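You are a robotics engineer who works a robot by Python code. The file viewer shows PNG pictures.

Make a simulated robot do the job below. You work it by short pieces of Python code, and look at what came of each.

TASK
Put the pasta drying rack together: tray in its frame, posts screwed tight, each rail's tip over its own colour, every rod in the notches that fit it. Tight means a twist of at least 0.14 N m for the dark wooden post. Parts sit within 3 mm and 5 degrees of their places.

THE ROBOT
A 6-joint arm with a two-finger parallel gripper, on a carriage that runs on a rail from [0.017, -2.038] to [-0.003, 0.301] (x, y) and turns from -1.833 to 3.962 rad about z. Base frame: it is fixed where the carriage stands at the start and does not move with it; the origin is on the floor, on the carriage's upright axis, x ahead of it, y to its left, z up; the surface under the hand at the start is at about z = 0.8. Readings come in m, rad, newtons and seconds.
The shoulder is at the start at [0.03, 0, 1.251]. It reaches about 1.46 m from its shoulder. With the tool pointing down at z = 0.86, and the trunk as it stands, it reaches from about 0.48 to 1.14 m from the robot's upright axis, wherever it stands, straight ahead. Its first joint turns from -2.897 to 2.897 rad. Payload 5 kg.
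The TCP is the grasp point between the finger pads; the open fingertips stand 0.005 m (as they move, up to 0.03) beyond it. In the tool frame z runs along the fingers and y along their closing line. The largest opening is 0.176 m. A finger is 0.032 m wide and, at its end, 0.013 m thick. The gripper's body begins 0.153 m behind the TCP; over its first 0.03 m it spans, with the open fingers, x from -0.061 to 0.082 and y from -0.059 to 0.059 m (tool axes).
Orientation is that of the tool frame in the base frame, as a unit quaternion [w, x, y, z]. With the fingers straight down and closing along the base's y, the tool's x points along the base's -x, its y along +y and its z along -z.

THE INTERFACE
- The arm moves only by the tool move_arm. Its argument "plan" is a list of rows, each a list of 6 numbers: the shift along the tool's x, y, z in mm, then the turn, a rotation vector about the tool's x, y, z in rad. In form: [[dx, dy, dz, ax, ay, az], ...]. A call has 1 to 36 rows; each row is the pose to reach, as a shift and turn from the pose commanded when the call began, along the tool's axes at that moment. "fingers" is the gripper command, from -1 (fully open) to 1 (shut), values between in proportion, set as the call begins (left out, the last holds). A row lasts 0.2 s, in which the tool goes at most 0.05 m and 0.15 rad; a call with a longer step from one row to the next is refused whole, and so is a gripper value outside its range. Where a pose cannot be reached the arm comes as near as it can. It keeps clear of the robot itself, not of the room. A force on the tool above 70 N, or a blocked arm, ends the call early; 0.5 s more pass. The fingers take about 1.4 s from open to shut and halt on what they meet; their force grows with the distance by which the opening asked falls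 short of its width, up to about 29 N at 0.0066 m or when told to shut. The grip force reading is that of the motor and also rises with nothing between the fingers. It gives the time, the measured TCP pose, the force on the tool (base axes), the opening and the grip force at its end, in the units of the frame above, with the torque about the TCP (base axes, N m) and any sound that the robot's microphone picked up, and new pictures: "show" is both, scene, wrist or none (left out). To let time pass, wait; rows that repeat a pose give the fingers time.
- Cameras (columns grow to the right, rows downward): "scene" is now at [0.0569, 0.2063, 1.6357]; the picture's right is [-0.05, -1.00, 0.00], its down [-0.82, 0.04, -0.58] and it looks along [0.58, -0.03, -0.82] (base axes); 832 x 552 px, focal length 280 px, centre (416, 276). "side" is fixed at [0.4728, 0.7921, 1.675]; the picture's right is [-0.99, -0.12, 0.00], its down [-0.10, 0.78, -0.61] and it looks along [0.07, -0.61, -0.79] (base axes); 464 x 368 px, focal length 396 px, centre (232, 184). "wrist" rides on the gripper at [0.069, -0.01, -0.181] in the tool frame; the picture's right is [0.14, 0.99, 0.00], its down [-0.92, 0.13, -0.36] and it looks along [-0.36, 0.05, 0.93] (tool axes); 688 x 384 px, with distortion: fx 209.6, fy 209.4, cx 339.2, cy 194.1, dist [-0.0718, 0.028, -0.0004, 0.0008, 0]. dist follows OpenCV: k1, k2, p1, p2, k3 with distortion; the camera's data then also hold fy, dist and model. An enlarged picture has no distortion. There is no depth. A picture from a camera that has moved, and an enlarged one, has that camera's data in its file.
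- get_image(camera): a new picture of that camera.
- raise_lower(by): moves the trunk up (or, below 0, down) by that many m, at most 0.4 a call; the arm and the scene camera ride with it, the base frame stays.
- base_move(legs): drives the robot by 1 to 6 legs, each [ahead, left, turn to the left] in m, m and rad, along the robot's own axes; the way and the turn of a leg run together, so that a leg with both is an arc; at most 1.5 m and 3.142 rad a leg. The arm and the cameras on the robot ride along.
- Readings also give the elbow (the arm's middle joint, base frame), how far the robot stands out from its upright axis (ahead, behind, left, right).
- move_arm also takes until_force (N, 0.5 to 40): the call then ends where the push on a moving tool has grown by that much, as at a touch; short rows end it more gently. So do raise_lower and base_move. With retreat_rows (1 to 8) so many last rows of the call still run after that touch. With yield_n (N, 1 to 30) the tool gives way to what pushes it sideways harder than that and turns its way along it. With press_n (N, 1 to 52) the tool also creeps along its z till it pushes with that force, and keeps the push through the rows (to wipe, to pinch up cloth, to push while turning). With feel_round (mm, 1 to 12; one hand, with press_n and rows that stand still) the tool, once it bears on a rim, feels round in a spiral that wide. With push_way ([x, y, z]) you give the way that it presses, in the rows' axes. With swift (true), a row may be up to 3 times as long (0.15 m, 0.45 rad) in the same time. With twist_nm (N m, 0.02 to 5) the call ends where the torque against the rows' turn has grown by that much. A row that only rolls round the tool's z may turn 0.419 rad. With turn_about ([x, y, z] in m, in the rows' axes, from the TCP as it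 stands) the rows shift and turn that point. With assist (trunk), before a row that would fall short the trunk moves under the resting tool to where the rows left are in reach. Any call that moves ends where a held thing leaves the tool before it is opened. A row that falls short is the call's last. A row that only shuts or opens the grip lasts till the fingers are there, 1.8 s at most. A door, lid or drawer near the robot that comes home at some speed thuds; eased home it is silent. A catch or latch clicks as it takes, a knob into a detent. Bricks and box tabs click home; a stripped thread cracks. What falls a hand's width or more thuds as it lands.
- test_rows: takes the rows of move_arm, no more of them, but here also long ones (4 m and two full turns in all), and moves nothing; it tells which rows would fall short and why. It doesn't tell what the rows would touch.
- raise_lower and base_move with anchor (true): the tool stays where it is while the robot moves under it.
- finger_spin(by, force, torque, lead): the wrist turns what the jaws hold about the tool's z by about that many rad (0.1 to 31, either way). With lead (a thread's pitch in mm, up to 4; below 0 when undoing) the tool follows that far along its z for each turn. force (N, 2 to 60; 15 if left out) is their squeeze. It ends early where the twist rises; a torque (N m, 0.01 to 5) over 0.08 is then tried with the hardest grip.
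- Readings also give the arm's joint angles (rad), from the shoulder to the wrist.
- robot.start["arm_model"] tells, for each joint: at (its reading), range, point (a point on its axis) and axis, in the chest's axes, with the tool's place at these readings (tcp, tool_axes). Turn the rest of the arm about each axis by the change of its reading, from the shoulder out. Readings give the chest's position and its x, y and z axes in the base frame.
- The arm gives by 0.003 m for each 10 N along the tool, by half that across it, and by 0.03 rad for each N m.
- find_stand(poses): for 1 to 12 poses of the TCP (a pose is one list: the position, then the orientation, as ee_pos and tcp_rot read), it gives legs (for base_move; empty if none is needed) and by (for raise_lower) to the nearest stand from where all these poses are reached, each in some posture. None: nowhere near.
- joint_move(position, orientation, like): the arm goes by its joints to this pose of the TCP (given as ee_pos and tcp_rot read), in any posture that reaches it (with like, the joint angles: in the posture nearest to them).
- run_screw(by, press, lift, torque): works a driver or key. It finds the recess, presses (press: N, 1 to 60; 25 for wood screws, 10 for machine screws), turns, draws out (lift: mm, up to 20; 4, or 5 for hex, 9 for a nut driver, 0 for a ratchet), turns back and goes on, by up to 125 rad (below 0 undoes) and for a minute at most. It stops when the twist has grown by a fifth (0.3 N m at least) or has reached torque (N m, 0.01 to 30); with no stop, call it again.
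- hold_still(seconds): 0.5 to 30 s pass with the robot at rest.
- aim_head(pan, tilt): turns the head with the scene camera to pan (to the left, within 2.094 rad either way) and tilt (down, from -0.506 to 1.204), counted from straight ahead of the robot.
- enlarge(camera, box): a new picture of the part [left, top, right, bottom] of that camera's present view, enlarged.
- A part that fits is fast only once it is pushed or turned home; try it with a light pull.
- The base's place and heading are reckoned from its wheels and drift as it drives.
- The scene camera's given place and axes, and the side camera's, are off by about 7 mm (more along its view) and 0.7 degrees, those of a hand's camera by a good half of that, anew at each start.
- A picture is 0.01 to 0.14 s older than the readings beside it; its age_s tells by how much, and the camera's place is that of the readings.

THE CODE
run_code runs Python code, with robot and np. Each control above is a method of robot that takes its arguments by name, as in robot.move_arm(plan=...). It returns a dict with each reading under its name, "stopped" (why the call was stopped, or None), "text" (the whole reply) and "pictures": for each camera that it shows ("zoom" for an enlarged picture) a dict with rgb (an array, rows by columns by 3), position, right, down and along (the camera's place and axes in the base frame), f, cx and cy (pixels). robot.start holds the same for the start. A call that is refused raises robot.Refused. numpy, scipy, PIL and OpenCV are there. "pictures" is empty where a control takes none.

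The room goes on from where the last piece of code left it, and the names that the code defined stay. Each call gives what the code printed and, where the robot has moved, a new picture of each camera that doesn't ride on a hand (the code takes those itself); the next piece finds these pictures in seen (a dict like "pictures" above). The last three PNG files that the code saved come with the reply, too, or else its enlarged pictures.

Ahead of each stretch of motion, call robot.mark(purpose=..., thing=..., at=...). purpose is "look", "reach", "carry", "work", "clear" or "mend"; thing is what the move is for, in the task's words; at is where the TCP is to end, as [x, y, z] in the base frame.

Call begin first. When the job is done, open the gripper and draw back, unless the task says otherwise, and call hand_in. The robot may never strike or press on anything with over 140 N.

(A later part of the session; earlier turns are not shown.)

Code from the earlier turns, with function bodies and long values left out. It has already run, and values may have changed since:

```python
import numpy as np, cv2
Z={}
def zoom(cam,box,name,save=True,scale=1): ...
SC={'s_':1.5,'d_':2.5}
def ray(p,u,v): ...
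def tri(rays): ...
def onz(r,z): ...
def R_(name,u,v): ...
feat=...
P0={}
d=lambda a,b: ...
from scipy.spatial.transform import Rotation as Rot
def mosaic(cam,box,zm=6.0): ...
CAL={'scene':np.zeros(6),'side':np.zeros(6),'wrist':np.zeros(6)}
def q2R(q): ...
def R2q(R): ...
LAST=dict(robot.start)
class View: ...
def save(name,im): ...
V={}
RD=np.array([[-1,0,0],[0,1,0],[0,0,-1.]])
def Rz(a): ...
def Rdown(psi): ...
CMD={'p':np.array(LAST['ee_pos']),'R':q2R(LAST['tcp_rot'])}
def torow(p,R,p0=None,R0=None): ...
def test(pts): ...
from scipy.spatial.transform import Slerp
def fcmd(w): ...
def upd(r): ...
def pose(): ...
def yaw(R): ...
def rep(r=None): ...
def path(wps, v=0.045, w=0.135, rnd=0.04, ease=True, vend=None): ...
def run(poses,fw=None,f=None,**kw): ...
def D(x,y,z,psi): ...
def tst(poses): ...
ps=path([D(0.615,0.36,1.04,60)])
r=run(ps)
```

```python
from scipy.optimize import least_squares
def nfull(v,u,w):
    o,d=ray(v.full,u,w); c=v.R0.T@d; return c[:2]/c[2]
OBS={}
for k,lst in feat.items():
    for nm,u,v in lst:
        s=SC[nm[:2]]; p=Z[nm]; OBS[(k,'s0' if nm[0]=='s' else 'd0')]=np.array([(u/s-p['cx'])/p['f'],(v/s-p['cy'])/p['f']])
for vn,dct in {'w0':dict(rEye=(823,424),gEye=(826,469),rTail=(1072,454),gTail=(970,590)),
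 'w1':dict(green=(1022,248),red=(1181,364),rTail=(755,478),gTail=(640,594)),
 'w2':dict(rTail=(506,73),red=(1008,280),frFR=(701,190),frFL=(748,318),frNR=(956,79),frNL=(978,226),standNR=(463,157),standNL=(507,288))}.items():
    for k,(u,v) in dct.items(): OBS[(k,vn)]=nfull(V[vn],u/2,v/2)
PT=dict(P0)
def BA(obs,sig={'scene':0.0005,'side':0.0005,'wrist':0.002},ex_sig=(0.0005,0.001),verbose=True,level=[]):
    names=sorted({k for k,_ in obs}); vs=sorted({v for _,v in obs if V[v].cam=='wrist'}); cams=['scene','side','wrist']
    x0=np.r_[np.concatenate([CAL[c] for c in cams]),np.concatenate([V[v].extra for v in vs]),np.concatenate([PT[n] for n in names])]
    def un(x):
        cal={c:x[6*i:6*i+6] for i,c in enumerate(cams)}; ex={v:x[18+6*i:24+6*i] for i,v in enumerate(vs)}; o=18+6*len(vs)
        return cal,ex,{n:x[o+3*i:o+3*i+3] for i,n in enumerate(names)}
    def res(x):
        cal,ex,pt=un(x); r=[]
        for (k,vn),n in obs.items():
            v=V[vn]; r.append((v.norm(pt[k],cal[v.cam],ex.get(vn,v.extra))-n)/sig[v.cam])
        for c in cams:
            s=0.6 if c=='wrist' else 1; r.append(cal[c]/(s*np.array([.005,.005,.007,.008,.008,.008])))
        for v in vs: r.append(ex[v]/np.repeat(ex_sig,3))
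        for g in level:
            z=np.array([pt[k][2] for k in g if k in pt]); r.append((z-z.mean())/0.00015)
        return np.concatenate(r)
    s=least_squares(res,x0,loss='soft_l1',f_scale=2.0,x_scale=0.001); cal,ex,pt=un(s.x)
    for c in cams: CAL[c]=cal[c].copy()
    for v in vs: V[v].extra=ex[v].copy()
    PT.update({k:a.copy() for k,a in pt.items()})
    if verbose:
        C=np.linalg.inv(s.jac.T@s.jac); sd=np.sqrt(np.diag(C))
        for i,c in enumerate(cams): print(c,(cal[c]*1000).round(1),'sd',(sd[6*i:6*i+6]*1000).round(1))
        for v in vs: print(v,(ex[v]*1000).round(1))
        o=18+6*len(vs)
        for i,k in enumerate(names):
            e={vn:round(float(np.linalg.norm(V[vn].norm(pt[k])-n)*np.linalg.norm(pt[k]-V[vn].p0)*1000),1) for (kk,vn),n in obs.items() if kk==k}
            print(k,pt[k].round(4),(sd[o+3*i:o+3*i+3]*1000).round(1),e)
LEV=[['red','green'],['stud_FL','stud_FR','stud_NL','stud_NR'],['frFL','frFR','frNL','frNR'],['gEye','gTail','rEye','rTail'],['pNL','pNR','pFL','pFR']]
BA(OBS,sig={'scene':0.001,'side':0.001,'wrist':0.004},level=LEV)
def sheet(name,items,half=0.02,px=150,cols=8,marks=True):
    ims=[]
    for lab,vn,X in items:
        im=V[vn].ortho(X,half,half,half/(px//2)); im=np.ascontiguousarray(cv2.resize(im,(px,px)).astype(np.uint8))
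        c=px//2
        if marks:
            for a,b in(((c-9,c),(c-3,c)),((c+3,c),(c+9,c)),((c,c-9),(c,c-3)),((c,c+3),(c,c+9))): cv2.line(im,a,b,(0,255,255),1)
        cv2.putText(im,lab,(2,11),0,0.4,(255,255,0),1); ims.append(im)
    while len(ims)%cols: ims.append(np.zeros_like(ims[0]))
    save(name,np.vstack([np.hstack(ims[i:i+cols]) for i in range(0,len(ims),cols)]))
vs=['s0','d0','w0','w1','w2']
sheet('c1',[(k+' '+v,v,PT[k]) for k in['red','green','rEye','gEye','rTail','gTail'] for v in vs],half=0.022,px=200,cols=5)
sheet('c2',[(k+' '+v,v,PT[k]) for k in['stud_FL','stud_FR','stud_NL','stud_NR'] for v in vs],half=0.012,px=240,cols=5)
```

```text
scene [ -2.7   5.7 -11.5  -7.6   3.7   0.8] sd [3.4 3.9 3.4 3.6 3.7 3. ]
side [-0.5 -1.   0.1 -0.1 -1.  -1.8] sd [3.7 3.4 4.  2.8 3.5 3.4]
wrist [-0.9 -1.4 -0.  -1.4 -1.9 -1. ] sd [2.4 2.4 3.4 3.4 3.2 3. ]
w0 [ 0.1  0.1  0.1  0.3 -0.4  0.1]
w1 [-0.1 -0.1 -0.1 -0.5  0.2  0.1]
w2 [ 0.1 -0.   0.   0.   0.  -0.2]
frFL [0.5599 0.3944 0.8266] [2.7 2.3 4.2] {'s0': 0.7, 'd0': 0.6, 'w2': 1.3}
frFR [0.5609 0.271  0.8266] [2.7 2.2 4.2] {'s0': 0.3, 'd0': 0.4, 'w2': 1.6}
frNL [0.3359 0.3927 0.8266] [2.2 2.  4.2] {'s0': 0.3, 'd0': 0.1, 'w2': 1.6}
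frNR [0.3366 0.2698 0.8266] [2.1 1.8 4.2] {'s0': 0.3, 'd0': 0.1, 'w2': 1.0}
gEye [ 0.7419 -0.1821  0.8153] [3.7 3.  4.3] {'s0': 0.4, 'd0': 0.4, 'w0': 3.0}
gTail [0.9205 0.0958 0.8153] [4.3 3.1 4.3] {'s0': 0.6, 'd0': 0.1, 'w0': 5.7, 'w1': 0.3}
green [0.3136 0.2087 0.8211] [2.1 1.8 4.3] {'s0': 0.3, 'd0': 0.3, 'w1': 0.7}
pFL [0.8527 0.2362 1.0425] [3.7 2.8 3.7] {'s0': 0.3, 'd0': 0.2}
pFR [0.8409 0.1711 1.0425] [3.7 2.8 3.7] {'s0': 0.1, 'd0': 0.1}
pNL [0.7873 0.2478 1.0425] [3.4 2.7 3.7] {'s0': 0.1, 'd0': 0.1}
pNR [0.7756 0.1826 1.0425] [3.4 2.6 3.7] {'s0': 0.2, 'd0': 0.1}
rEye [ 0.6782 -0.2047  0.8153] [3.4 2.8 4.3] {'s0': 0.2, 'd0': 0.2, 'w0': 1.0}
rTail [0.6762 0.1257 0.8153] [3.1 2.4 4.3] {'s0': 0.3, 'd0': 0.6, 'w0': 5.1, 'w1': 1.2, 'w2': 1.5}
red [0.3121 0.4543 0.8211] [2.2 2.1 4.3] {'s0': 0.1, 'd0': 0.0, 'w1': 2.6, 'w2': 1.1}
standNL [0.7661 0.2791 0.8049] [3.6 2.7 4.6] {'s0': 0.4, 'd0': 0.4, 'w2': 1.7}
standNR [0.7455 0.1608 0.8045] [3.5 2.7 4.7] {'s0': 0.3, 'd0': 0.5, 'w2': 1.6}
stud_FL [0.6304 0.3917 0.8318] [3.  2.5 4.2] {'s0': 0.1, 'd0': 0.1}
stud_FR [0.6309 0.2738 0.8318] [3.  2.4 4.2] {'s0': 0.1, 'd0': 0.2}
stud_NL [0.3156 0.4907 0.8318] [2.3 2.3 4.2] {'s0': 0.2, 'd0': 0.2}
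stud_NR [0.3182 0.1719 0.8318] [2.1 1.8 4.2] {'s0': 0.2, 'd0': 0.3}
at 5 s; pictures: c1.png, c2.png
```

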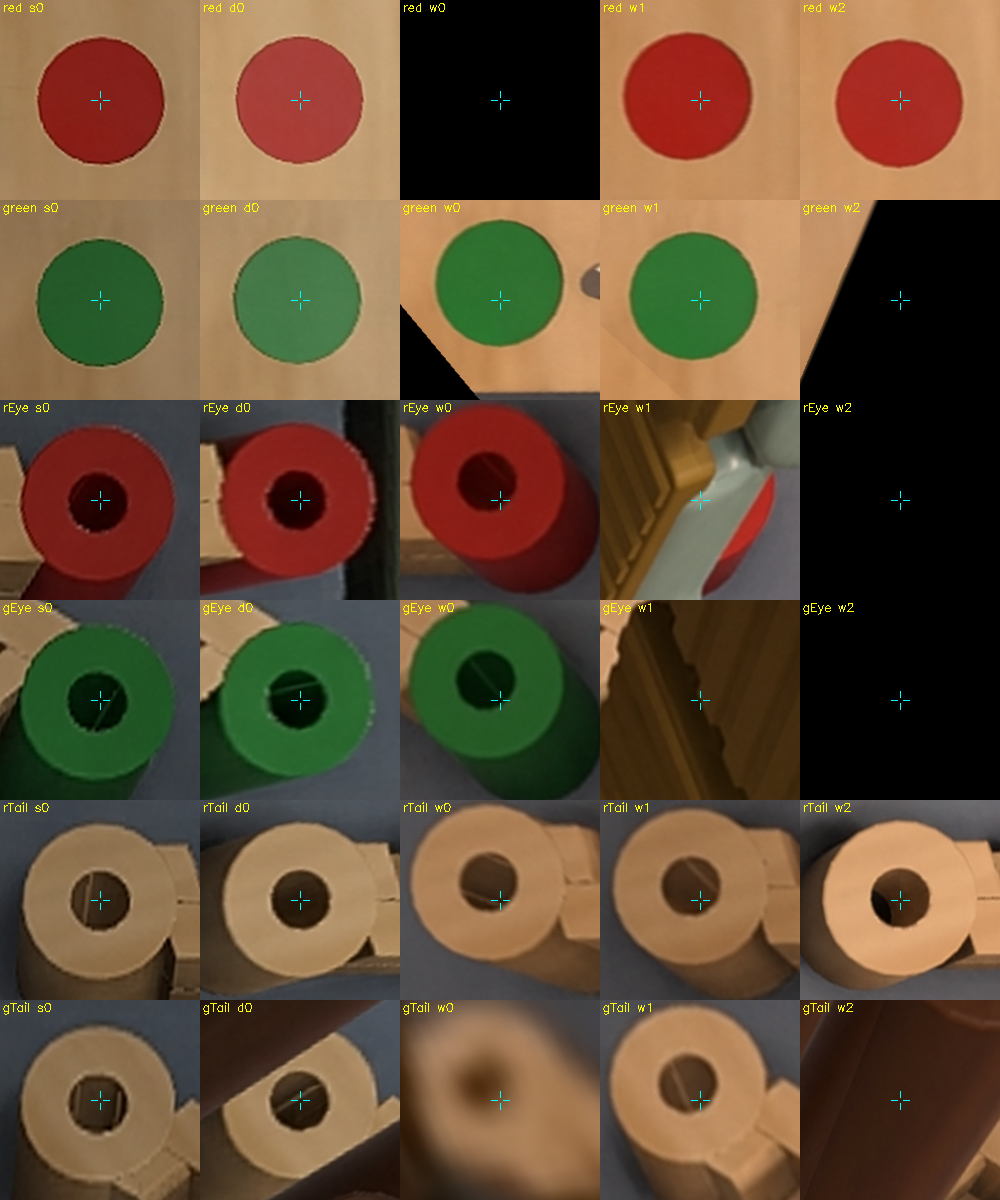

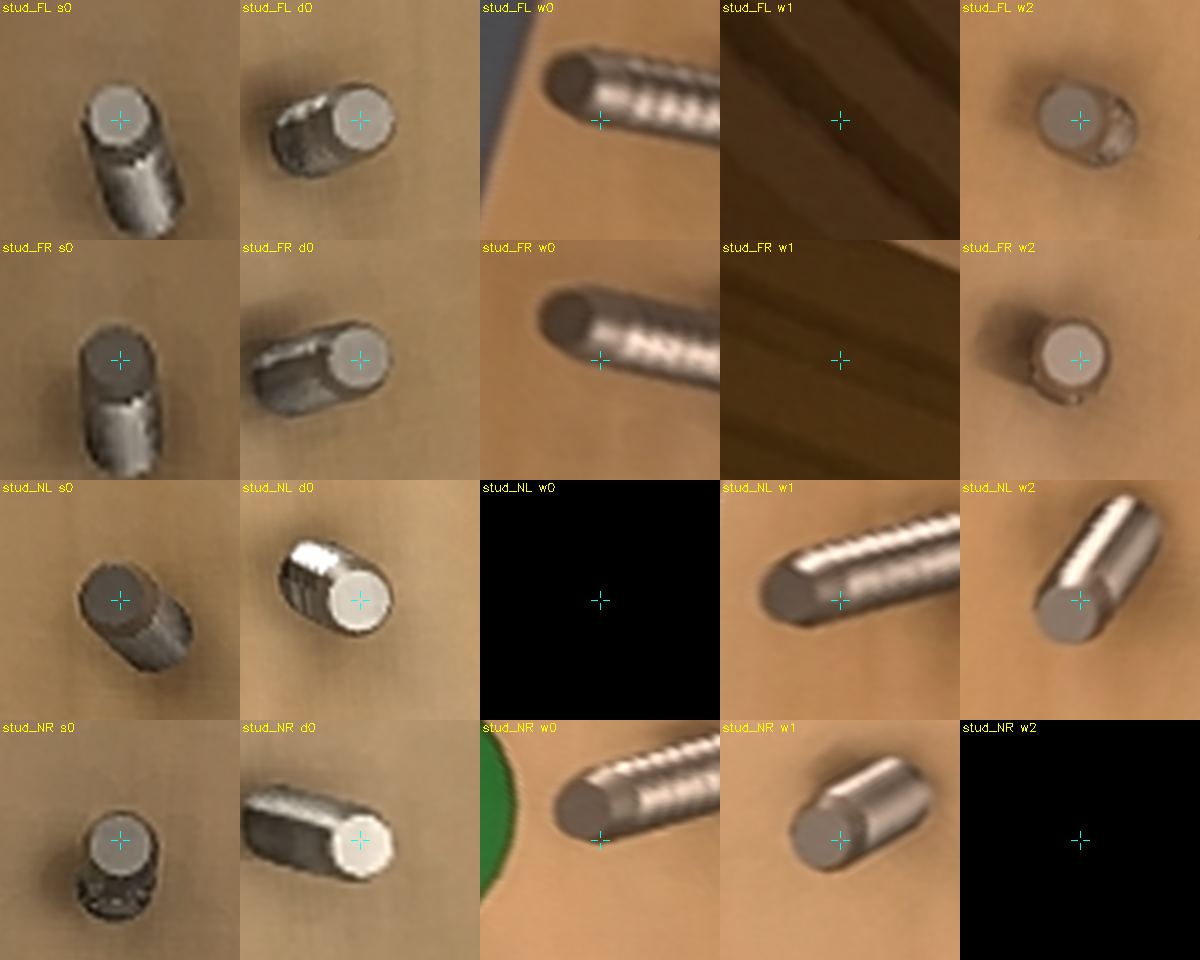

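```python
from scipy import ndimage as ndi
def circ(vn,X,r,search=0.006,band=0.0008,res=0.0001,fixr=False,arc=None):
    v=V[vn]; h=r+search+0.003; im=v.ortho(X,h,h,res); c=(im.shape[0]-1)/2
    im=ndi.gaussian_filter(im,(2.0,2.0,0)); gx=np.gradient(im,axis=1); gy=np.gradient(im,axis=0)
    th=np.linspace(0,2*np.pi,72,endpoint=False) if arc is None else np.radians(np.arange(arc[0],arc[1],4.)); cs,sn=np.cos(th),np.sin(th); rp=r/res
    def rg(cx,cy,rr):
        u=(cx+rr*cs).astype(np.float32); w=(cy+rr*sn).astype(np.float32)
        a=cv2.remap(gx.astype(np.float32),u,w,cv2.INTER_LINEAR); b=cv2.remap(gy.astype(np.float32),u,w,cv2.INTER_LINEAR)
        return np.linalg.norm(a*cs[None,:,None]+b*sn[None,:,None],axis=-1)
    g=np.arange(-search/res,search/res+.1,2); CX,CY=[a.ravel()[:,None]+c for a in np.meshgrid(g,g)]
    sc=np.sqrt(rg(CX,CY,rp)).mean(1); i=sc.argmax(); cx,cy=CX[i,0],CY[i,0]
    for it in range(2):
        rr=rp+np.arange(-band/res,band/res+.01,0.25)[:,None]; G=rg(cx+0*rr,cy+0*rr,rr); j=G.argmax(0); re=rr[j,0]; wgt=np.sqrt(np.minimum(G.max(0)/np.median(G.max(0)),1))
        px,py=cx+re*cs,cy+re*sn
        s=least_squares(lambda a:wgt*(np.hypot(px-a[0],py-a[1])-(rp if fixr else a[2])),[cx,cy,rp],loss='cauchy',f_scale=1.0); cx,cy=s.x[:2]
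    Y=np.array(X,float)+[-(cy-c)*res,-(cx-c)*res,0]
    return Y,(rp if fixr else s.x[2])*res,np.median(np.abs(s.fun))*res
def addc(k,vn,r,X=None,**kw):
    Y,rr,e=circ(vn,PT[k] if X is None else X,r,**kw); OBS[(k,vn)]=V[vn].norm(Y)
    print(k,vn,((Y-PT[k])*1000).round(1)[:2],'r %.2f e %.2f'%(rr*1000,e*1000))
for k,vl,r_ in[('red',['s0','d0','w1','w2'],.014),('green',['s0','d0','w0','w1'],.014),('rEye',['s0','d0','w0'],.0066),('gEye',['s0','d0','w0'],.0066),('rTail',['s0','d0','w0','w1','w2'],.0066),('gTail',['s0','d0','w1'],.0066)]:
    for vn in vl: addc(k,vn,r_)
OBS.pop(('gTail','w0'))
man={'stud_FL':dict(s0=(120,116),d0=(122,118),w0=(93,82),w2=(109,115)),'stud_FR':dict(s0=(118,117),d0=(118,119),w0=(88,80),w2=(113,116)),
'stud_NL':dict(s0=(112,115),d0=(119,120),w1=(71,114),w2=(108,134)),'stud_NR':dict(s0=(120,124),d0=(122,126),w0=(106,91),w1=(103,120))}
for k,dct in man.items():
    for vn,(u,v) in dct.items(): addc(k,vn,0.003,X=PT[k]+[-(v-120)*1e-4,-(u-120)*1e-4,0],search=0.0004,band=0.0004)
GOOD=['red','green','rEye','gEye','rTail','gTail','stud_FL','stud_FR','stud_NL','stud_NR','pNL','pNR','pFL','pFR']
BA({k:v for k,v in OBS.items() if k[0] in GOOD},sig={'scene':0.0003,'side':0.0003,'wrist':0.0005},level=LEV)
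```

```text
red s0 [-0.2 -0.2] r 14.00 e 0.05
red d0 [-0.   0.1] r 14.04 e 0.04
red w1 [0.8 2.7] r 14.19 e 0.07
red w2 [-0.8  0.2] r 14.09 e 0.06
green s0 [-0.7  0. ] r 14.04 e 0.06
green d0 [-0.1  0.6] r 14.10 e 0.04
green w0 [3.7 0.1] r 14.08 e 0.05
green w1 [0.8 1.4] r 14.13 e 0.04
rEye s0 [-0.5  0.4] r 6.49 e 0.06
rEye d0 [-0.1  0.7] r 6.47 e 0.09
rEye w0 [4.1 2.9] r 6.51 e 0.04
gEye s0 [-0.4  0.6] r 6.56 e 0.07
gEye d0 [0.1 0.6] r 6.47 e 0.10
gEye w0 [4.4 3.1] r 6.49 e 0.06
rTail s0 [-0.2 -0.1] r 6.56 e 0.05
rTail d0 [ 0.1 -0.2] r 6.52 e 0.03
rTail w0 [4.  2.5] r 6.45 e 0.05
rTail w1 [3.1 2. ] r 6.53 e 0.04
rTail w2 [ 0.4 -0.1] r 6.54 e 0.03
gTail s0 [-0.9  0.4] r 6.54 e 0.06
gTail d0 [-0.2  0.1] r 6.51 e 0.03
gTail w1 [3.6 2.7] r 6.49 e 0.06
stud_FL s0 [0.3 0.1] r 2.96 e 0.04
stud_FL d0 [ 0.1 -0.2] r 2.97 e 0.05
stud_FL w0 [3.9 3. ] r 2.83 e 0.06
stud_FL w2 [0.3 0.9] r 3.00 e 0.03
stud_FR s0 [0.5 0.4] r 3.04 e 0.05
stud_FR d0 [0.2 0.2] r 2.95 e 0.03
stud_FR w0 [4.1 3.4] r 2.88 e 0.05
stud_FR w2 [0.5 0.7] r 3.02 e 0.02
stud_NL s0 [0.5 0.8] r 3.06 e 0.07
stud_NL d0 [-0.   0.1] r 3.00 e 0.03
stud_NL w1 [0.5 5.2] r 2.93 e 0.06
stud_NL w2 [-1.5  1.3] r 3.02 e 0.05
stud_NR s0 [-0.6 -0.1] r 2.99 e 0.02
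stud_NR d0 [-0.6 -0.2] r 3.02 e 0.05
stud_NR w0 [3.  1.8] r 2.96 e 0.05
stud_NR w1 [0.2 2. ] r 3.04 e 0.07
code12:28: RuntimeWarning: Mean of empty slice.
  z=np.array([pt[k][2] for k in g if k in pt]); r.append((z-z.mean())/0.00015)
numpy/_core/_methods.py:144: RuntimeWarning: invalid value encountered in scalar divide
  ret = ret.dtype.type(ret / rcount)
scene [ 0.2  4.6 -9.7 -6.9  0.3 -3.1] sd [1.7 2.4 2.7 1.5 2.  2.1]
side [-0.8 -2.5  1.7 -0.1 -1.3 -6.3] sd [2.7 2.7 3.3 1.  1.9 2.2]
wrist [-0.6 -1.3  0.3  0.  -0.7 -4.3] sd [1.9 2.  3.1 1.3 1.4 2.4]
w0 [-0.1 -0.1  0.5  1.5  0.   0.3]
w1 [ 0.   0.2 -0.7 -1.  -0.6  0.2]
w2 [ 0.1 -0.1  0.1 -0.2 -0.1 -0.4]
gEye [ 0.7429 -0.1788  0.8181] [2.7 2.2 3.7] {'s0': 0.0, 'd0': 0.0, 'w0': 0.0}
gTail [0.9192 0.0985 0.8181] [3.2 2.5 3.7] {'s0': 0.1, 'd0': 0.0, 'w1': 0.1}
green [0.3145 0.2075 0.8231] [1.4 1.3 3.7] {'s0': 0.0, 'd0': 0.0, 'w1': 0.1, 'w0': 0.1}
pFL [0.8522 0.2375 1.044 ] [2.9 2.4 3.3] {'s0': 0.2, 'd0': 0.2}
pFR [0.8407 0.1726 1.0441] [2.9 2.4 3.3] {'s0': 0.1, 'd0': 0.1}
pNL [0.787  0.2488 1.0441] [2.7 2.3 3.3] {'s0': 0.1, 'd0': 0.1}
pNR [0.7756 0.1838 1.0441] [2.7 2.2 3.3] {'s0': 0.1, 'd0': 0.1}
rEye [ 0.6795 -0.2018  0.8181] [2.6 2.1 3.7] {'s0': 0.0, 'd0': 0.0, 'w0': 0.0}
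rTail [0.6763 0.1266 0.8181] [2.4 2.  3.7] {'s0': 0.1, 'd0': 0.0, 'w0': 0.1, 'w1': 0.2, 'w2': 0.0}
red [0.3121 0.4521 0.8231] [1.6 1.7 3.7] {'s0': 0.1, 'd0': 0.0, 'w1': 0.1, 'w2': 0.0}
stud_FL [0.6296 0.3914 0.8349] [2.3 2.2 3.6] {'s0': 0.0, 'd0': 0.0, 'w0': 0.1, 'w2': 0.0}
stud_FR [0.6308 0.2744 0.8349] [2.3 2.  3.6] {'s0': 0.0, 'd0': 0.0, 'w0': 0.0, 'w2': 0.0}
stud_NL [0.3157 0.4889 0.835 ] [1.7 1.8 3.6] {'s0': 0.1, 'd0': 0.0, 'w1': 0.1, 'w2': 0.1}
stud_NR [0.3189 0.1708 0.8349] [1.4 1.3 3.6] {'s0': 0.1, 'd0': 0.0, 'w0': 0.1, 'w1': 0.0}
at 5 s; pictures: none, as the robot has not moved
```

```python
# tool pose from the camera's nominal pose (finer than the rounded readings)
ws=['w0','w1','w2']
R_TC=Rot.from_matrix([V[k].tR.T@V[k].R0 for k in ws]).mean().as_matrix(); P_TC=np.array([0.069,-0.010,-0.181])
print(R_TC.round(4))
def toolpose(v):
    R=v.R0@R_TC.T; p=v.p0-R@P_TC
    return p,R
def padimg(vn,sgn,res=0.0001):
    v=V[vn]; p,R=toolpose(v); e=v.extra; v.extra=np.zeros(6)
    im=v.plane(p+R@[0,sgn*v.width/2,-0.01],R[:,0],R[:,2],0.03,0.045,res); v.extra=e
    im=np.ascontiguousarray(im.astype(np.uint8))
    for x in(-0.016,0,0.016): u=int(round((x+0.03)/res)); cv2.line(im,(u,0),(u,im.shape[0]),(0,255,255),1)
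    for z in np.arange(-0.05,0.031,0.01): w=int(round((z+0.055)/res)); cv2.line(im,(0,w),(40,w),(0,255,255),1); cv2.putText(im,'%d'%round(z*1000),(42,w+4),0,0.45,(0,255,255),1)
    return im
save('pad0',np.hstack([padimg('w0',-1),padimg('w0',1)]))
save('pad2',np.hstack([padimg('w2',-1),padimg('w2',1)]))
save('g',np.hstack([cv2.resize(V['d1'].tiles[0]['rgb'],None,fx=1.5,fy=1.5),cv2.resize(V['d2'].tiles[-1]['rgb'],None,fx=1.5,fy=1.5)]))
```

```text
[[ 1.390e-01 -9.230e-01 -3.587e-01]
 [ 9.903e-01  1.296e-01  5.030e-02]
 [ 1.000e-04 -3.622e-01  9.321e-01]]
at 5 s; pictures: pad0.png, pad2.png, g.png
```

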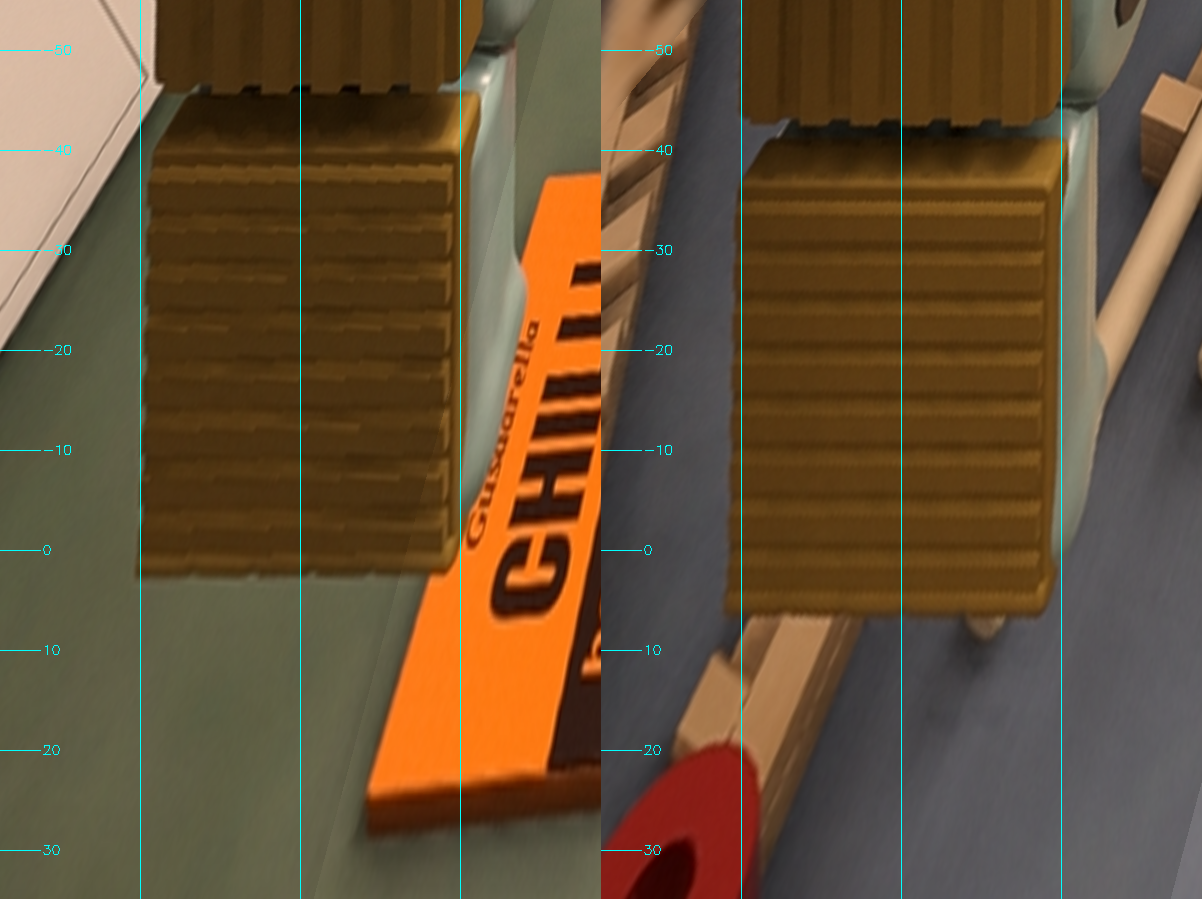

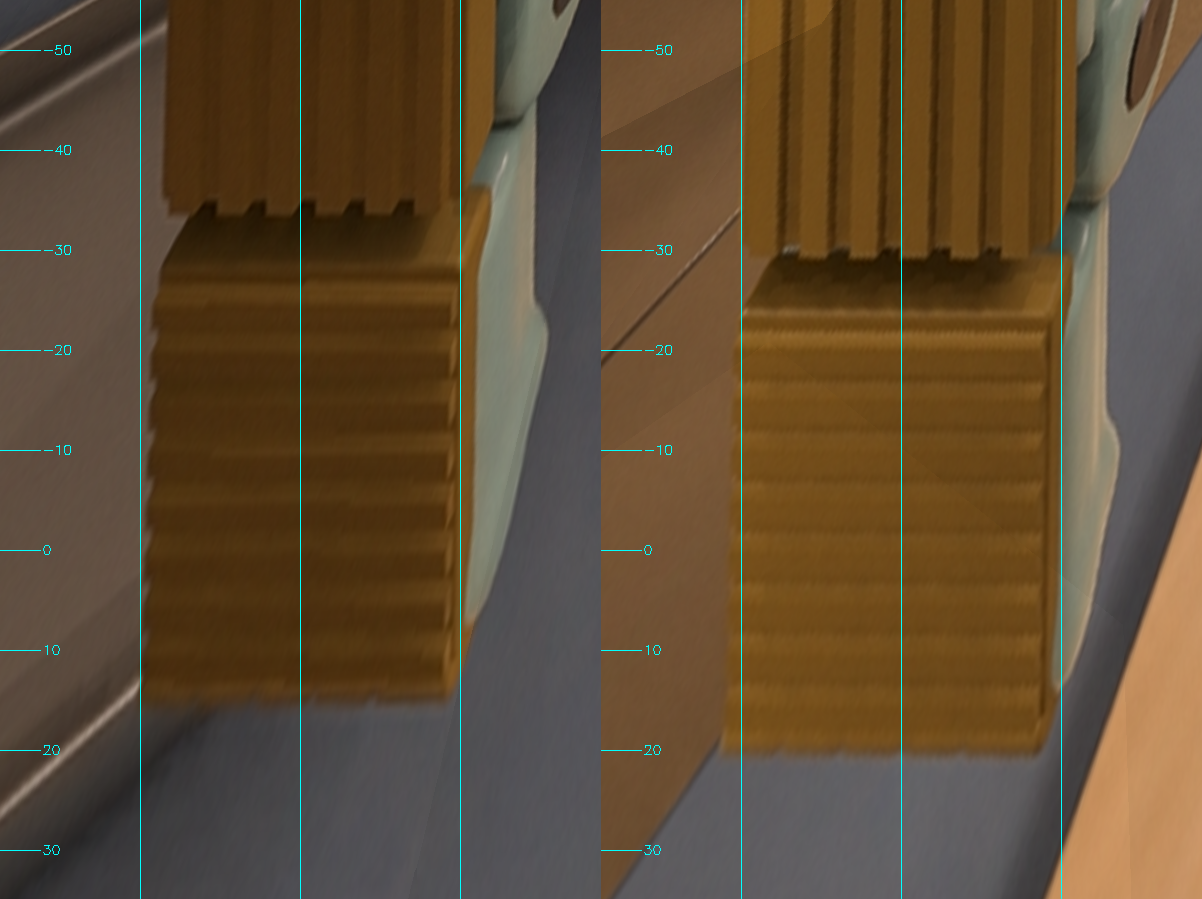

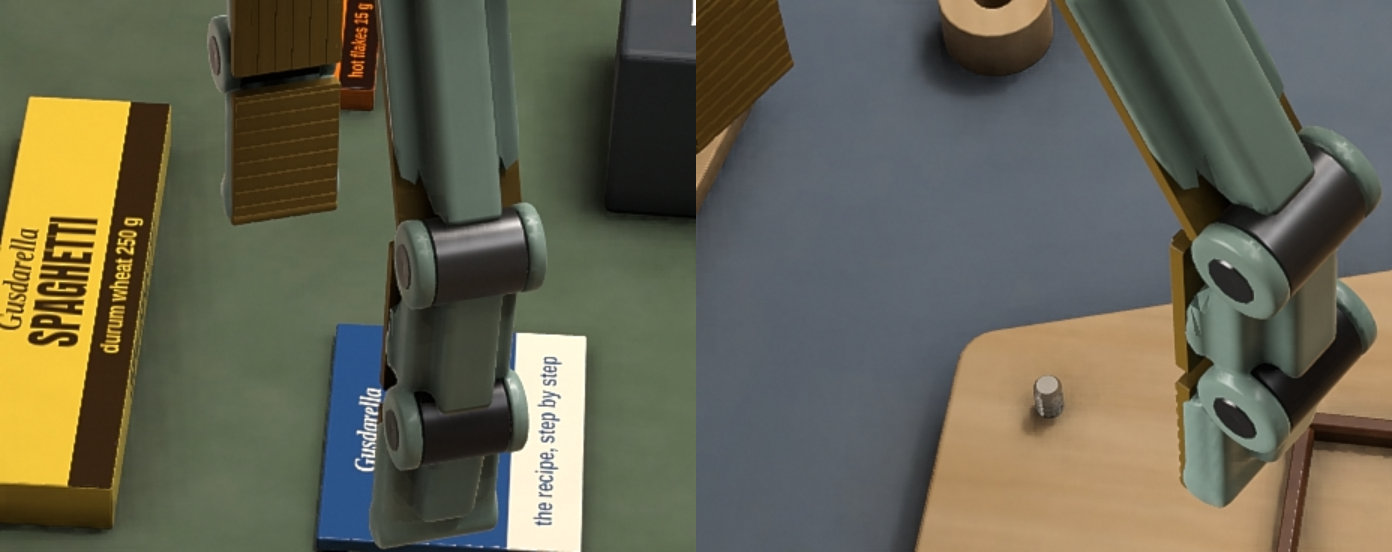

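```python
def n_tool(c,Xt):
    R=R_TC@Rot.from_rotvec(c[3:]).as_matrix(); p=P_TC+R_TC@c[:3]; q=(np.asarray(Xt)-p)@R; return q[...,:2]/q[...,2:3]
FOBS=[]
for w,sg,x,z,xt in[(0.176,-1,-16.3,2.5,-1),(0.176,-1,15.0,2.2,1),(0.176,1,-17.7,6.2,-1),(0.176,1,14.4,6.5,1),(0.1401,-1,-16,15.3,-1),(0.1401,-1,15,14.7,1),(0.1401,1,-18,20.4,-1),(0.1401,1,13.9,20.5,1)]:
    FOBS.append((w,sg,xt,n_tool(CAL['wrist'],[x/1e3,sg*w/2,z/1e3])))
ZT={0.176:0.005,0.1401:0.018}
def BA(obs,sig={'scene':0.0003,'side':0.0003,'wrist':0.0005},ex_sig=(0.0005,0.001),verbose=True,level=[],show=None):
    names=sorted({k for k,_ in obs}); vs=sorted({v for _,v in obs if V[v].cam=='wrist'}); cams=['scene','side','wrist']; zk=sorted(ZT)
    x0=np.r_[np.concatenate([CAL[c] for c in cams]),np.concatenate([V[v].extra for v in vs]),np.concatenate([PT[n] for n in names]),[ZT[k] for k in zk]]
    def un(x):
        cal={c:x[6*i:6*i+6] for i,c in enumerate(cams)}; ex={v:x[18+6*i:24+6*i] for i,v in enumerate(vs)}; o=18+6*len(vs)
        return cal,ex,{n:x[o+3*i:o+3*i+3] for i,n in enumerate(names)},dict(zip(zk,x[-len(zk):]))
    byv={}
    for (k,vn),n in obs.items(): byv.setdefault(vn,[]).append((k,n))
    def res(x):
        cal,ex,pt,zt=un(x); r=[]
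        for vn,l in byv.items():
            v=V[vn]; r.append(((v.norm(np.array([pt[k] for k,_ in l]),cal[v.cam],ex.get(vn,v.extra))-np.array([n for _,n in l]))/sig[v.cam]).ravel())
        for c in cams:
            s=0.6 if c=='wrist' else 1; r.append(cal[c]/(s*np.array([.005,.005,.007,.008,.008,.008])))
        for v in vs: r.append(ex[v]/np.repeat(ex_sig,3))
        for g in level:
            z=np.array([pt[k][2] for k in g if k in pt])
            if len(z)>1: r.append((z-z.mean())/0.00015)
        for w,sg,xt,n in FOBS: r.append((n_tool(cal['wrist'],[xt*0.0157,sg*w/2,zt[w]])-n)/0.002)
        r.append([(zt[0.176]-0.005)/0.0005])
        return np.concatenate(r)
    s=least_squares(res,x0,loss='soft_l1',f_scale=2.0,x_scale=0.001); cal,ex,pt,zt=un(s.x)
    for c in cams: CAL[c]=cal[c].copy()
    for v in vs: V[v].extra=ex[v].copy()
    PT.update({k:a.copy() for k,a in pt.items()}); ZT.update(zt)
    if verbose:
        C=np.linalg.inv(s.jac.T@s.jac); sd=np.sqrt(np.diag(C)); print({k:round(float(v),4) for k,v in ZT.items()})
        for i,c in enumerate(cams): print(c,(cal[c]*1000).round(1),'sd',(sd[6*i:6*i+6]*1000).round(1))
        for v in vs: print(v,(ex[v]*1000).round(1))
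        o=18+6*len(vs)
        for i,k in enumerate(names):
            if show is not None and k not in show: continue
            e={vn:round(float(np.linalg.norm(V[vn].norm(pt[k])-n)*np.linalg.norm(pt[k]-V[vn].p0)*1000),1) for (kk,vn),n in obs.items() if kk==k}
            print(k,pt[k].round(4),(sd[o+3*i:o+3*i+3]*1000).round(1),e)
OBS={k:v for k,v in OBS.items() if k[0] in GOOD}
BA(OBS,level=LEV)
zb=PT['red'][2]
save('t1',np.hstack([V[v].ortho([0.86,0.425,0.816],0.12,0.08,0.00035) for v in('s0','d0')]))
save('t2',np.hstack([V[v].ortho([0.45,0.331,zb+0.006],0.07,0.125,0.0003) for v in('s0','d0','w2')]))
```

```text
{0.176: 0.005, 0.1401: 0.0184}
scene [ 0.   5.4 -8.8 -7.   1.  -2.4] sd [1.5 1.6 1.1 1.5 1.5 1.1]
side [-0.  -2.8  3.7 -0.  -0.7 -5.6] sd [1.7 1.3 1.4 1.  1.5 1.3]
wrist [ 0.5 -2.5  0.2  0.2 -0.9 -3.3] sd [0.3 0.4 0.6 1.3 1.1 1.1]
w0 [-0.3 -0.1  0.5  1.5  0.2  0.7]
w1 [ 0.1  0.2 -0.7 -1.1 -0.8  0.2]
w2 [ 0.2 -0.1  0.2 -0.2 -0.3 -0.3]
gEye [ 0.7408 -0.1786  0.8187] [0.7 0.5 1. ] {'s0': 0.0, 'd0': 0.0, 'w0': 0.0}
gTail [0.9169 0.0979 0.8187] [0.9 0.7 1. ] {'s0': 0.1, 'd0': 0.0, 'w1': 0.1}
green [0.3137 0.2073 0.8237] [0.6 0.6 1. ] {'s0': 0.0, 'd0': 0.0, 'w1': 0.1, 'w0': 0.1}
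pFL [0.8502 0.2368 1.0441] [0.9 0.8 0.9] {'s0': 0.2, 'd0': 0.2}
pFR [0.8387 0.172  1.0442] [0.9 0.7 0.9] {'s0': 0.1, 'd0': 0.1}
pNL [0.7852 0.2481 1.0441] [0.9 0.7 0.9] {'s0': 0.1, 'd0': 0.1}
pNR [0.7738 0.1832 1.0442] [0.8 0.7 0.9] {'s0': 0.1, 'd0': 0.1}
rEye [ 0.6775 -0.2014  0.8187] [0.7 0.5 1. ] {'s0': 0.0, 'd0': 0.0, 'w0': 0.0}
rTail [0.6746 0.1263 0.8187] [0.6 0.6 1. ] {'s0': 0.1, 'd0': 0.0, 'w0': 0.1, 'w1': 0.2, 'w2': 0.0}
red [0.3115 0.4514 0.8238] [0.7 0.9 1. ] {'s0': 0.1, 'd0': 0.0, 'w1': 0.1, 'w2': 0.0}
stud_FL [0.6283 0.3905 0.8355] [0.7 0.8 1. ] {'s0': 0.0, 'd0': 0.0, 'w0': 0.1, 'w2': 0.0}
stud_FR [0.6293 0.2738 0.8355] [0.6 0.6 1. ] {'s0': 0.0, 'd0': 0.0, 'w0': 0.1, 'w2': 0.0}
stud_NL [0.3152 0.4881 0.8356] [0.8 0.9 1. ] {'s0': 0.1, 'd0': 0.0, 'w1': 0.1, 'w2': 0.1}
stud_NR [0.318  0.1708 0.8355] [0.5 0.6 1. ] {'s0': 0.1, 'd0': 0.0, 'w0': 0.1, 'w1': 0.0}
at 5 s; pictures: t1.png, t2.png
```

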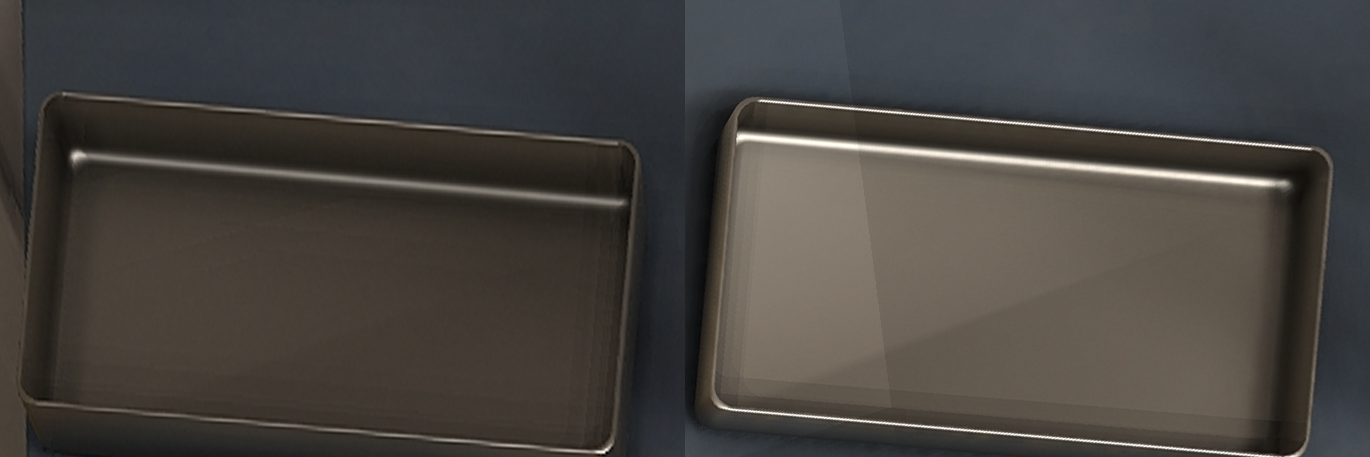

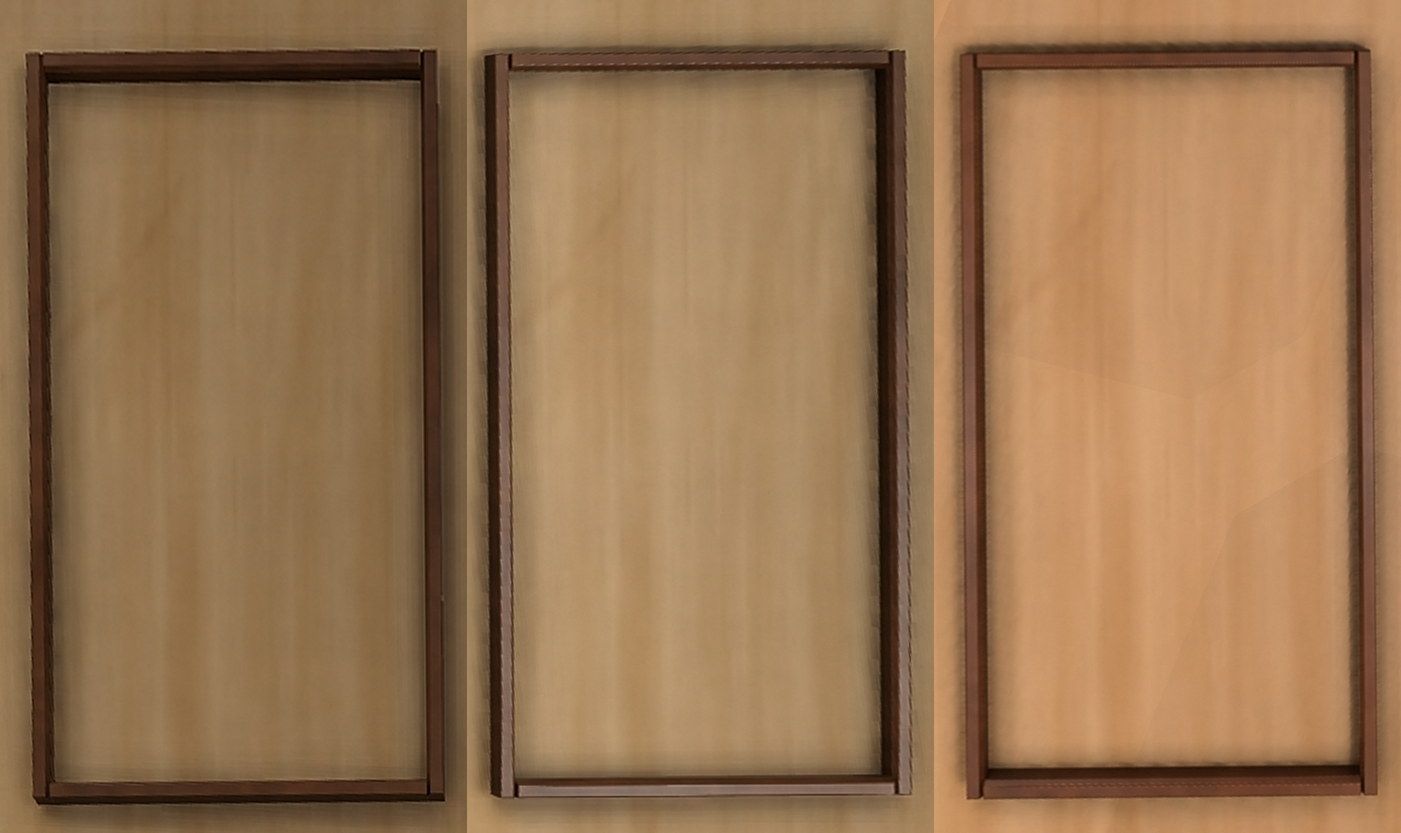

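```python
def grid(im,O,res,step=0.02,a=(0,-1,0),b=(-1,0,0),col=(0,255,255)):
    im=np.ascontiguousarray(np.clip(im,0,255).astype(np.uint8)); H,W=im.shape[:2]; cx,cy=(W-1)/2,(H-1)/2
    n=int(W*res/step/2); m=int(H*res/step/2)
    for i in range(-n,n+1):
        for j in range(-m,m+1):
            u,v=int(round(cx+i*step/res)),int(round(cy+j*step/res)); cv2.drawMarker(im,(u,v),col,cv2.MARKER_CROSS,7 if (i,j)!=(0,0) else 17,1)
    return im
def rect(im,res,hw,hh,col=(255,0,0)):
    im=np.ascontiguousarray(np.clip(im,0,255).astype(np.uint8)); H,W=im.shape[:2]; cx,cy=(W-1)/2,(H-1)/2
    for s in(-1,1):
        for t in np.arange(-0.9,0.91,0.3):
            cv2.line(im,(int(round(cx+s*hw/res)),int(cy+t*hh/res-8)),(int(round(cx+s*hw/res)),int(cy+t*hh/res+8)),col,1)
            cv2.line(im,(int(cx+t*hw/res-8),int(round(cy+s*hh/res))),(int(cx+t*hw/res+8),int(round(cy+s*hh/res))),col,1)
    return im
def axes(deg):
    a=np.radians(deg); return np.array([np.sin(a),-np.cos(a),0]),np.array([-np.cos(a),-np.sin(a),0])
TR=np.array([0.8415,0.4288,0.820]); a,b=axes(-4.9)
save('t1',np.vstack([rect(V[v].plane(TR,a,b,0.12,0.065,0.00025),0.00025,0.105,0.055) for v in('s0','d0')]))
# vertical plane through the red rail's tail eye and the board's front edge
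save('t2',np.vstack([grid(V[v].plane([0.7545,0.221,0.80],axes(-10)[0],[0,0,-1],0.08,0.03,0.00015),None,0.00015,0.01) for v in('s0','w2')]))
```

```text
at 5 s; pictures: t1.png, t2.png
```

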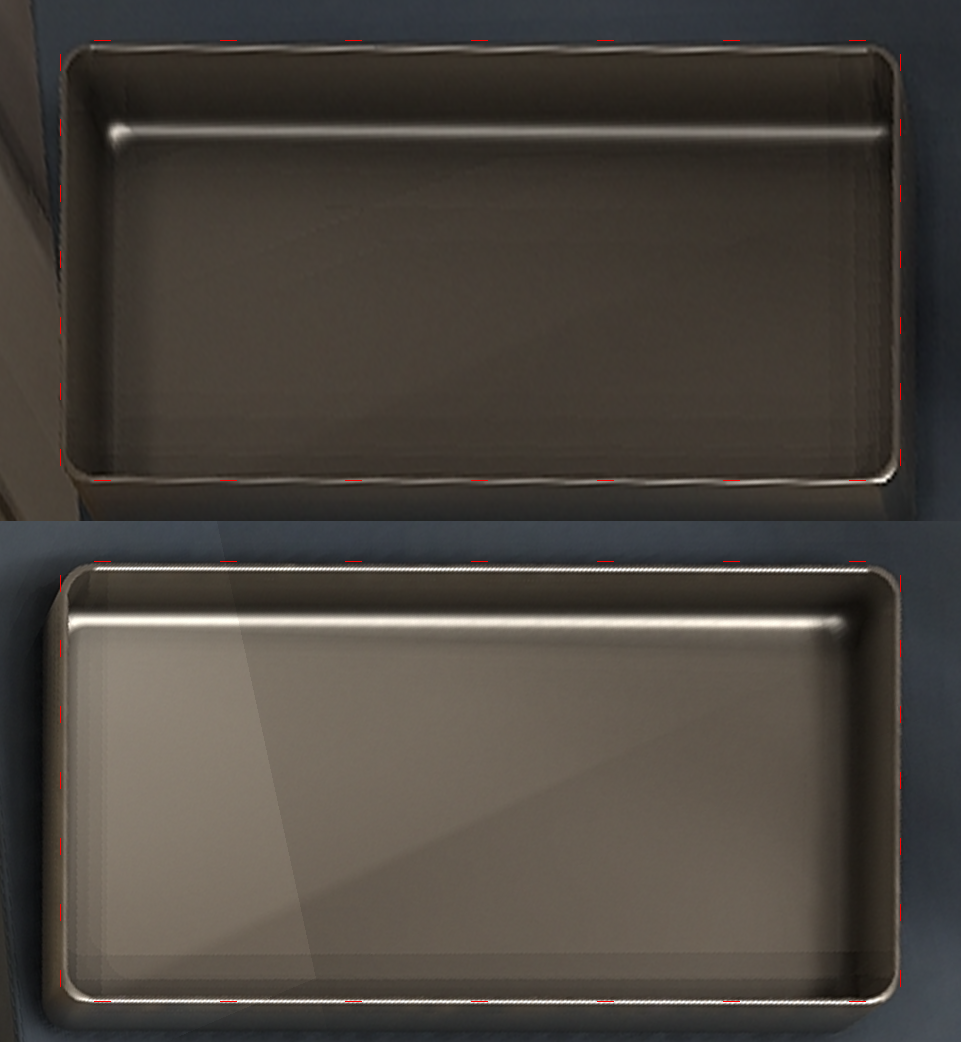

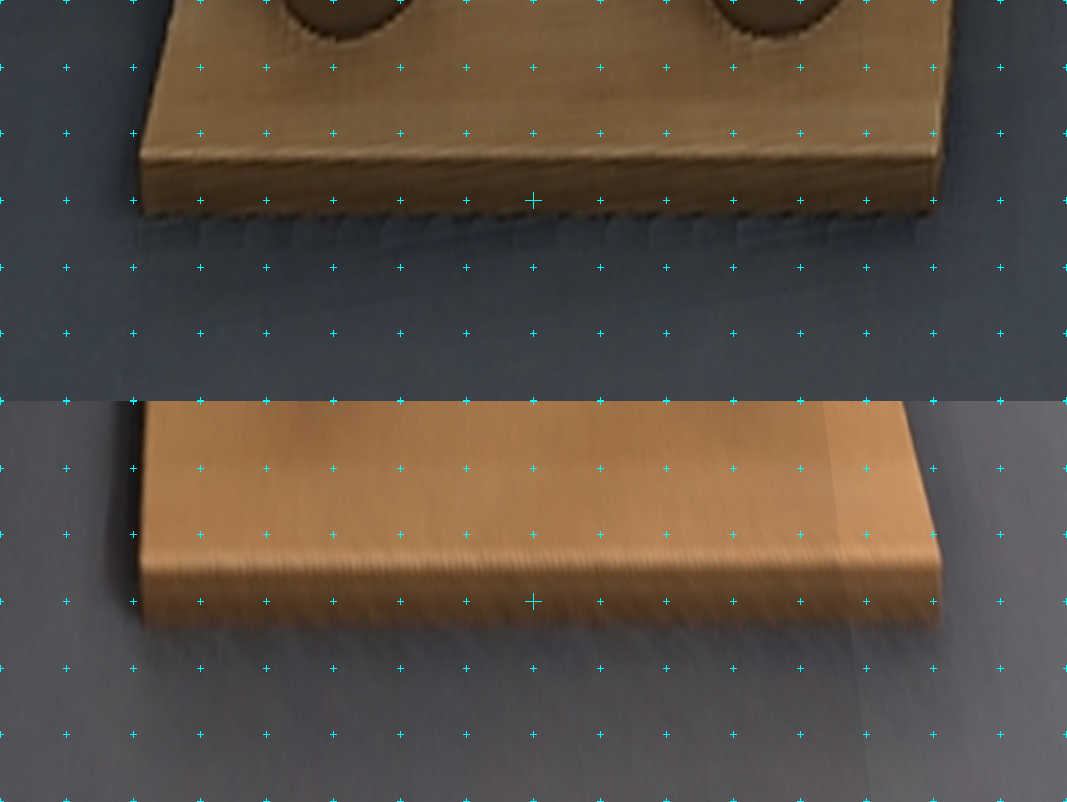

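```python
def truepose(v=None):
    v=v or View('wrist'); p,R=toolpose(v); return p,R
def wrep(v):
    p,R=toolpose(v); print('cam-based tcp',p.round(4),'yaw %.2f'%yaw(R),'zax',R[:2,2].round(4),'err',((p-CMD['p'])*1000).round(1),Rot.from_matrix(R@CMD['R'].T).as_rotvec().round(4))
robot.mark(purpose='reach',thing='tray',at=[0.8405,0.4286,0.833])
ps=path([D(0.80,0.425,0.95,82),D(0.8405,0.4286,0.885,85)]); print(len(ps),tst(ps))
r=run(ps,fw=0.132)
V['w3']=View('wrist').add([60,0,688,330],4.0); wrep(V['w3'])
TR=np.array([0.8405,0.4286,0.820]); a,b=axes(-5.0)
save('t1',rect(V['w3'].plane(TR,a,b,0.12,0.065,0.00025),0.00025,0.105,0.055))
save('w',cv2.resize(V['w3'].full['rgb'],None,fx=2,fy=2,interpolation=cv2.INTER_CUBIC))
```

```text
9 every row is in reach
t 7.6 p [0.8394 0.4264 0.8841] yaw 84.97 zax [-0.0086 -0.0025] | err mm [-1.1 -2.2 -0.9] rot [-0.0025  0.0086 -0.0005] | F [-0.2, -1.0, -0.8] T [0.06, 0.02, 0.04] w 0.1317 0.1 stop None
   > joints allow a turn about the tool's z of: [4.014, -1.92]
cam-based tcp [0.8404 0.4276 0.8862] yaw 84.92 zax [-0.0067 -0.0021] err [-0.1 -1.   1.2] [-0.0022  0.0067 -0.0014]
at 8 s; pictures: scene, side, t1.png, w.png
```

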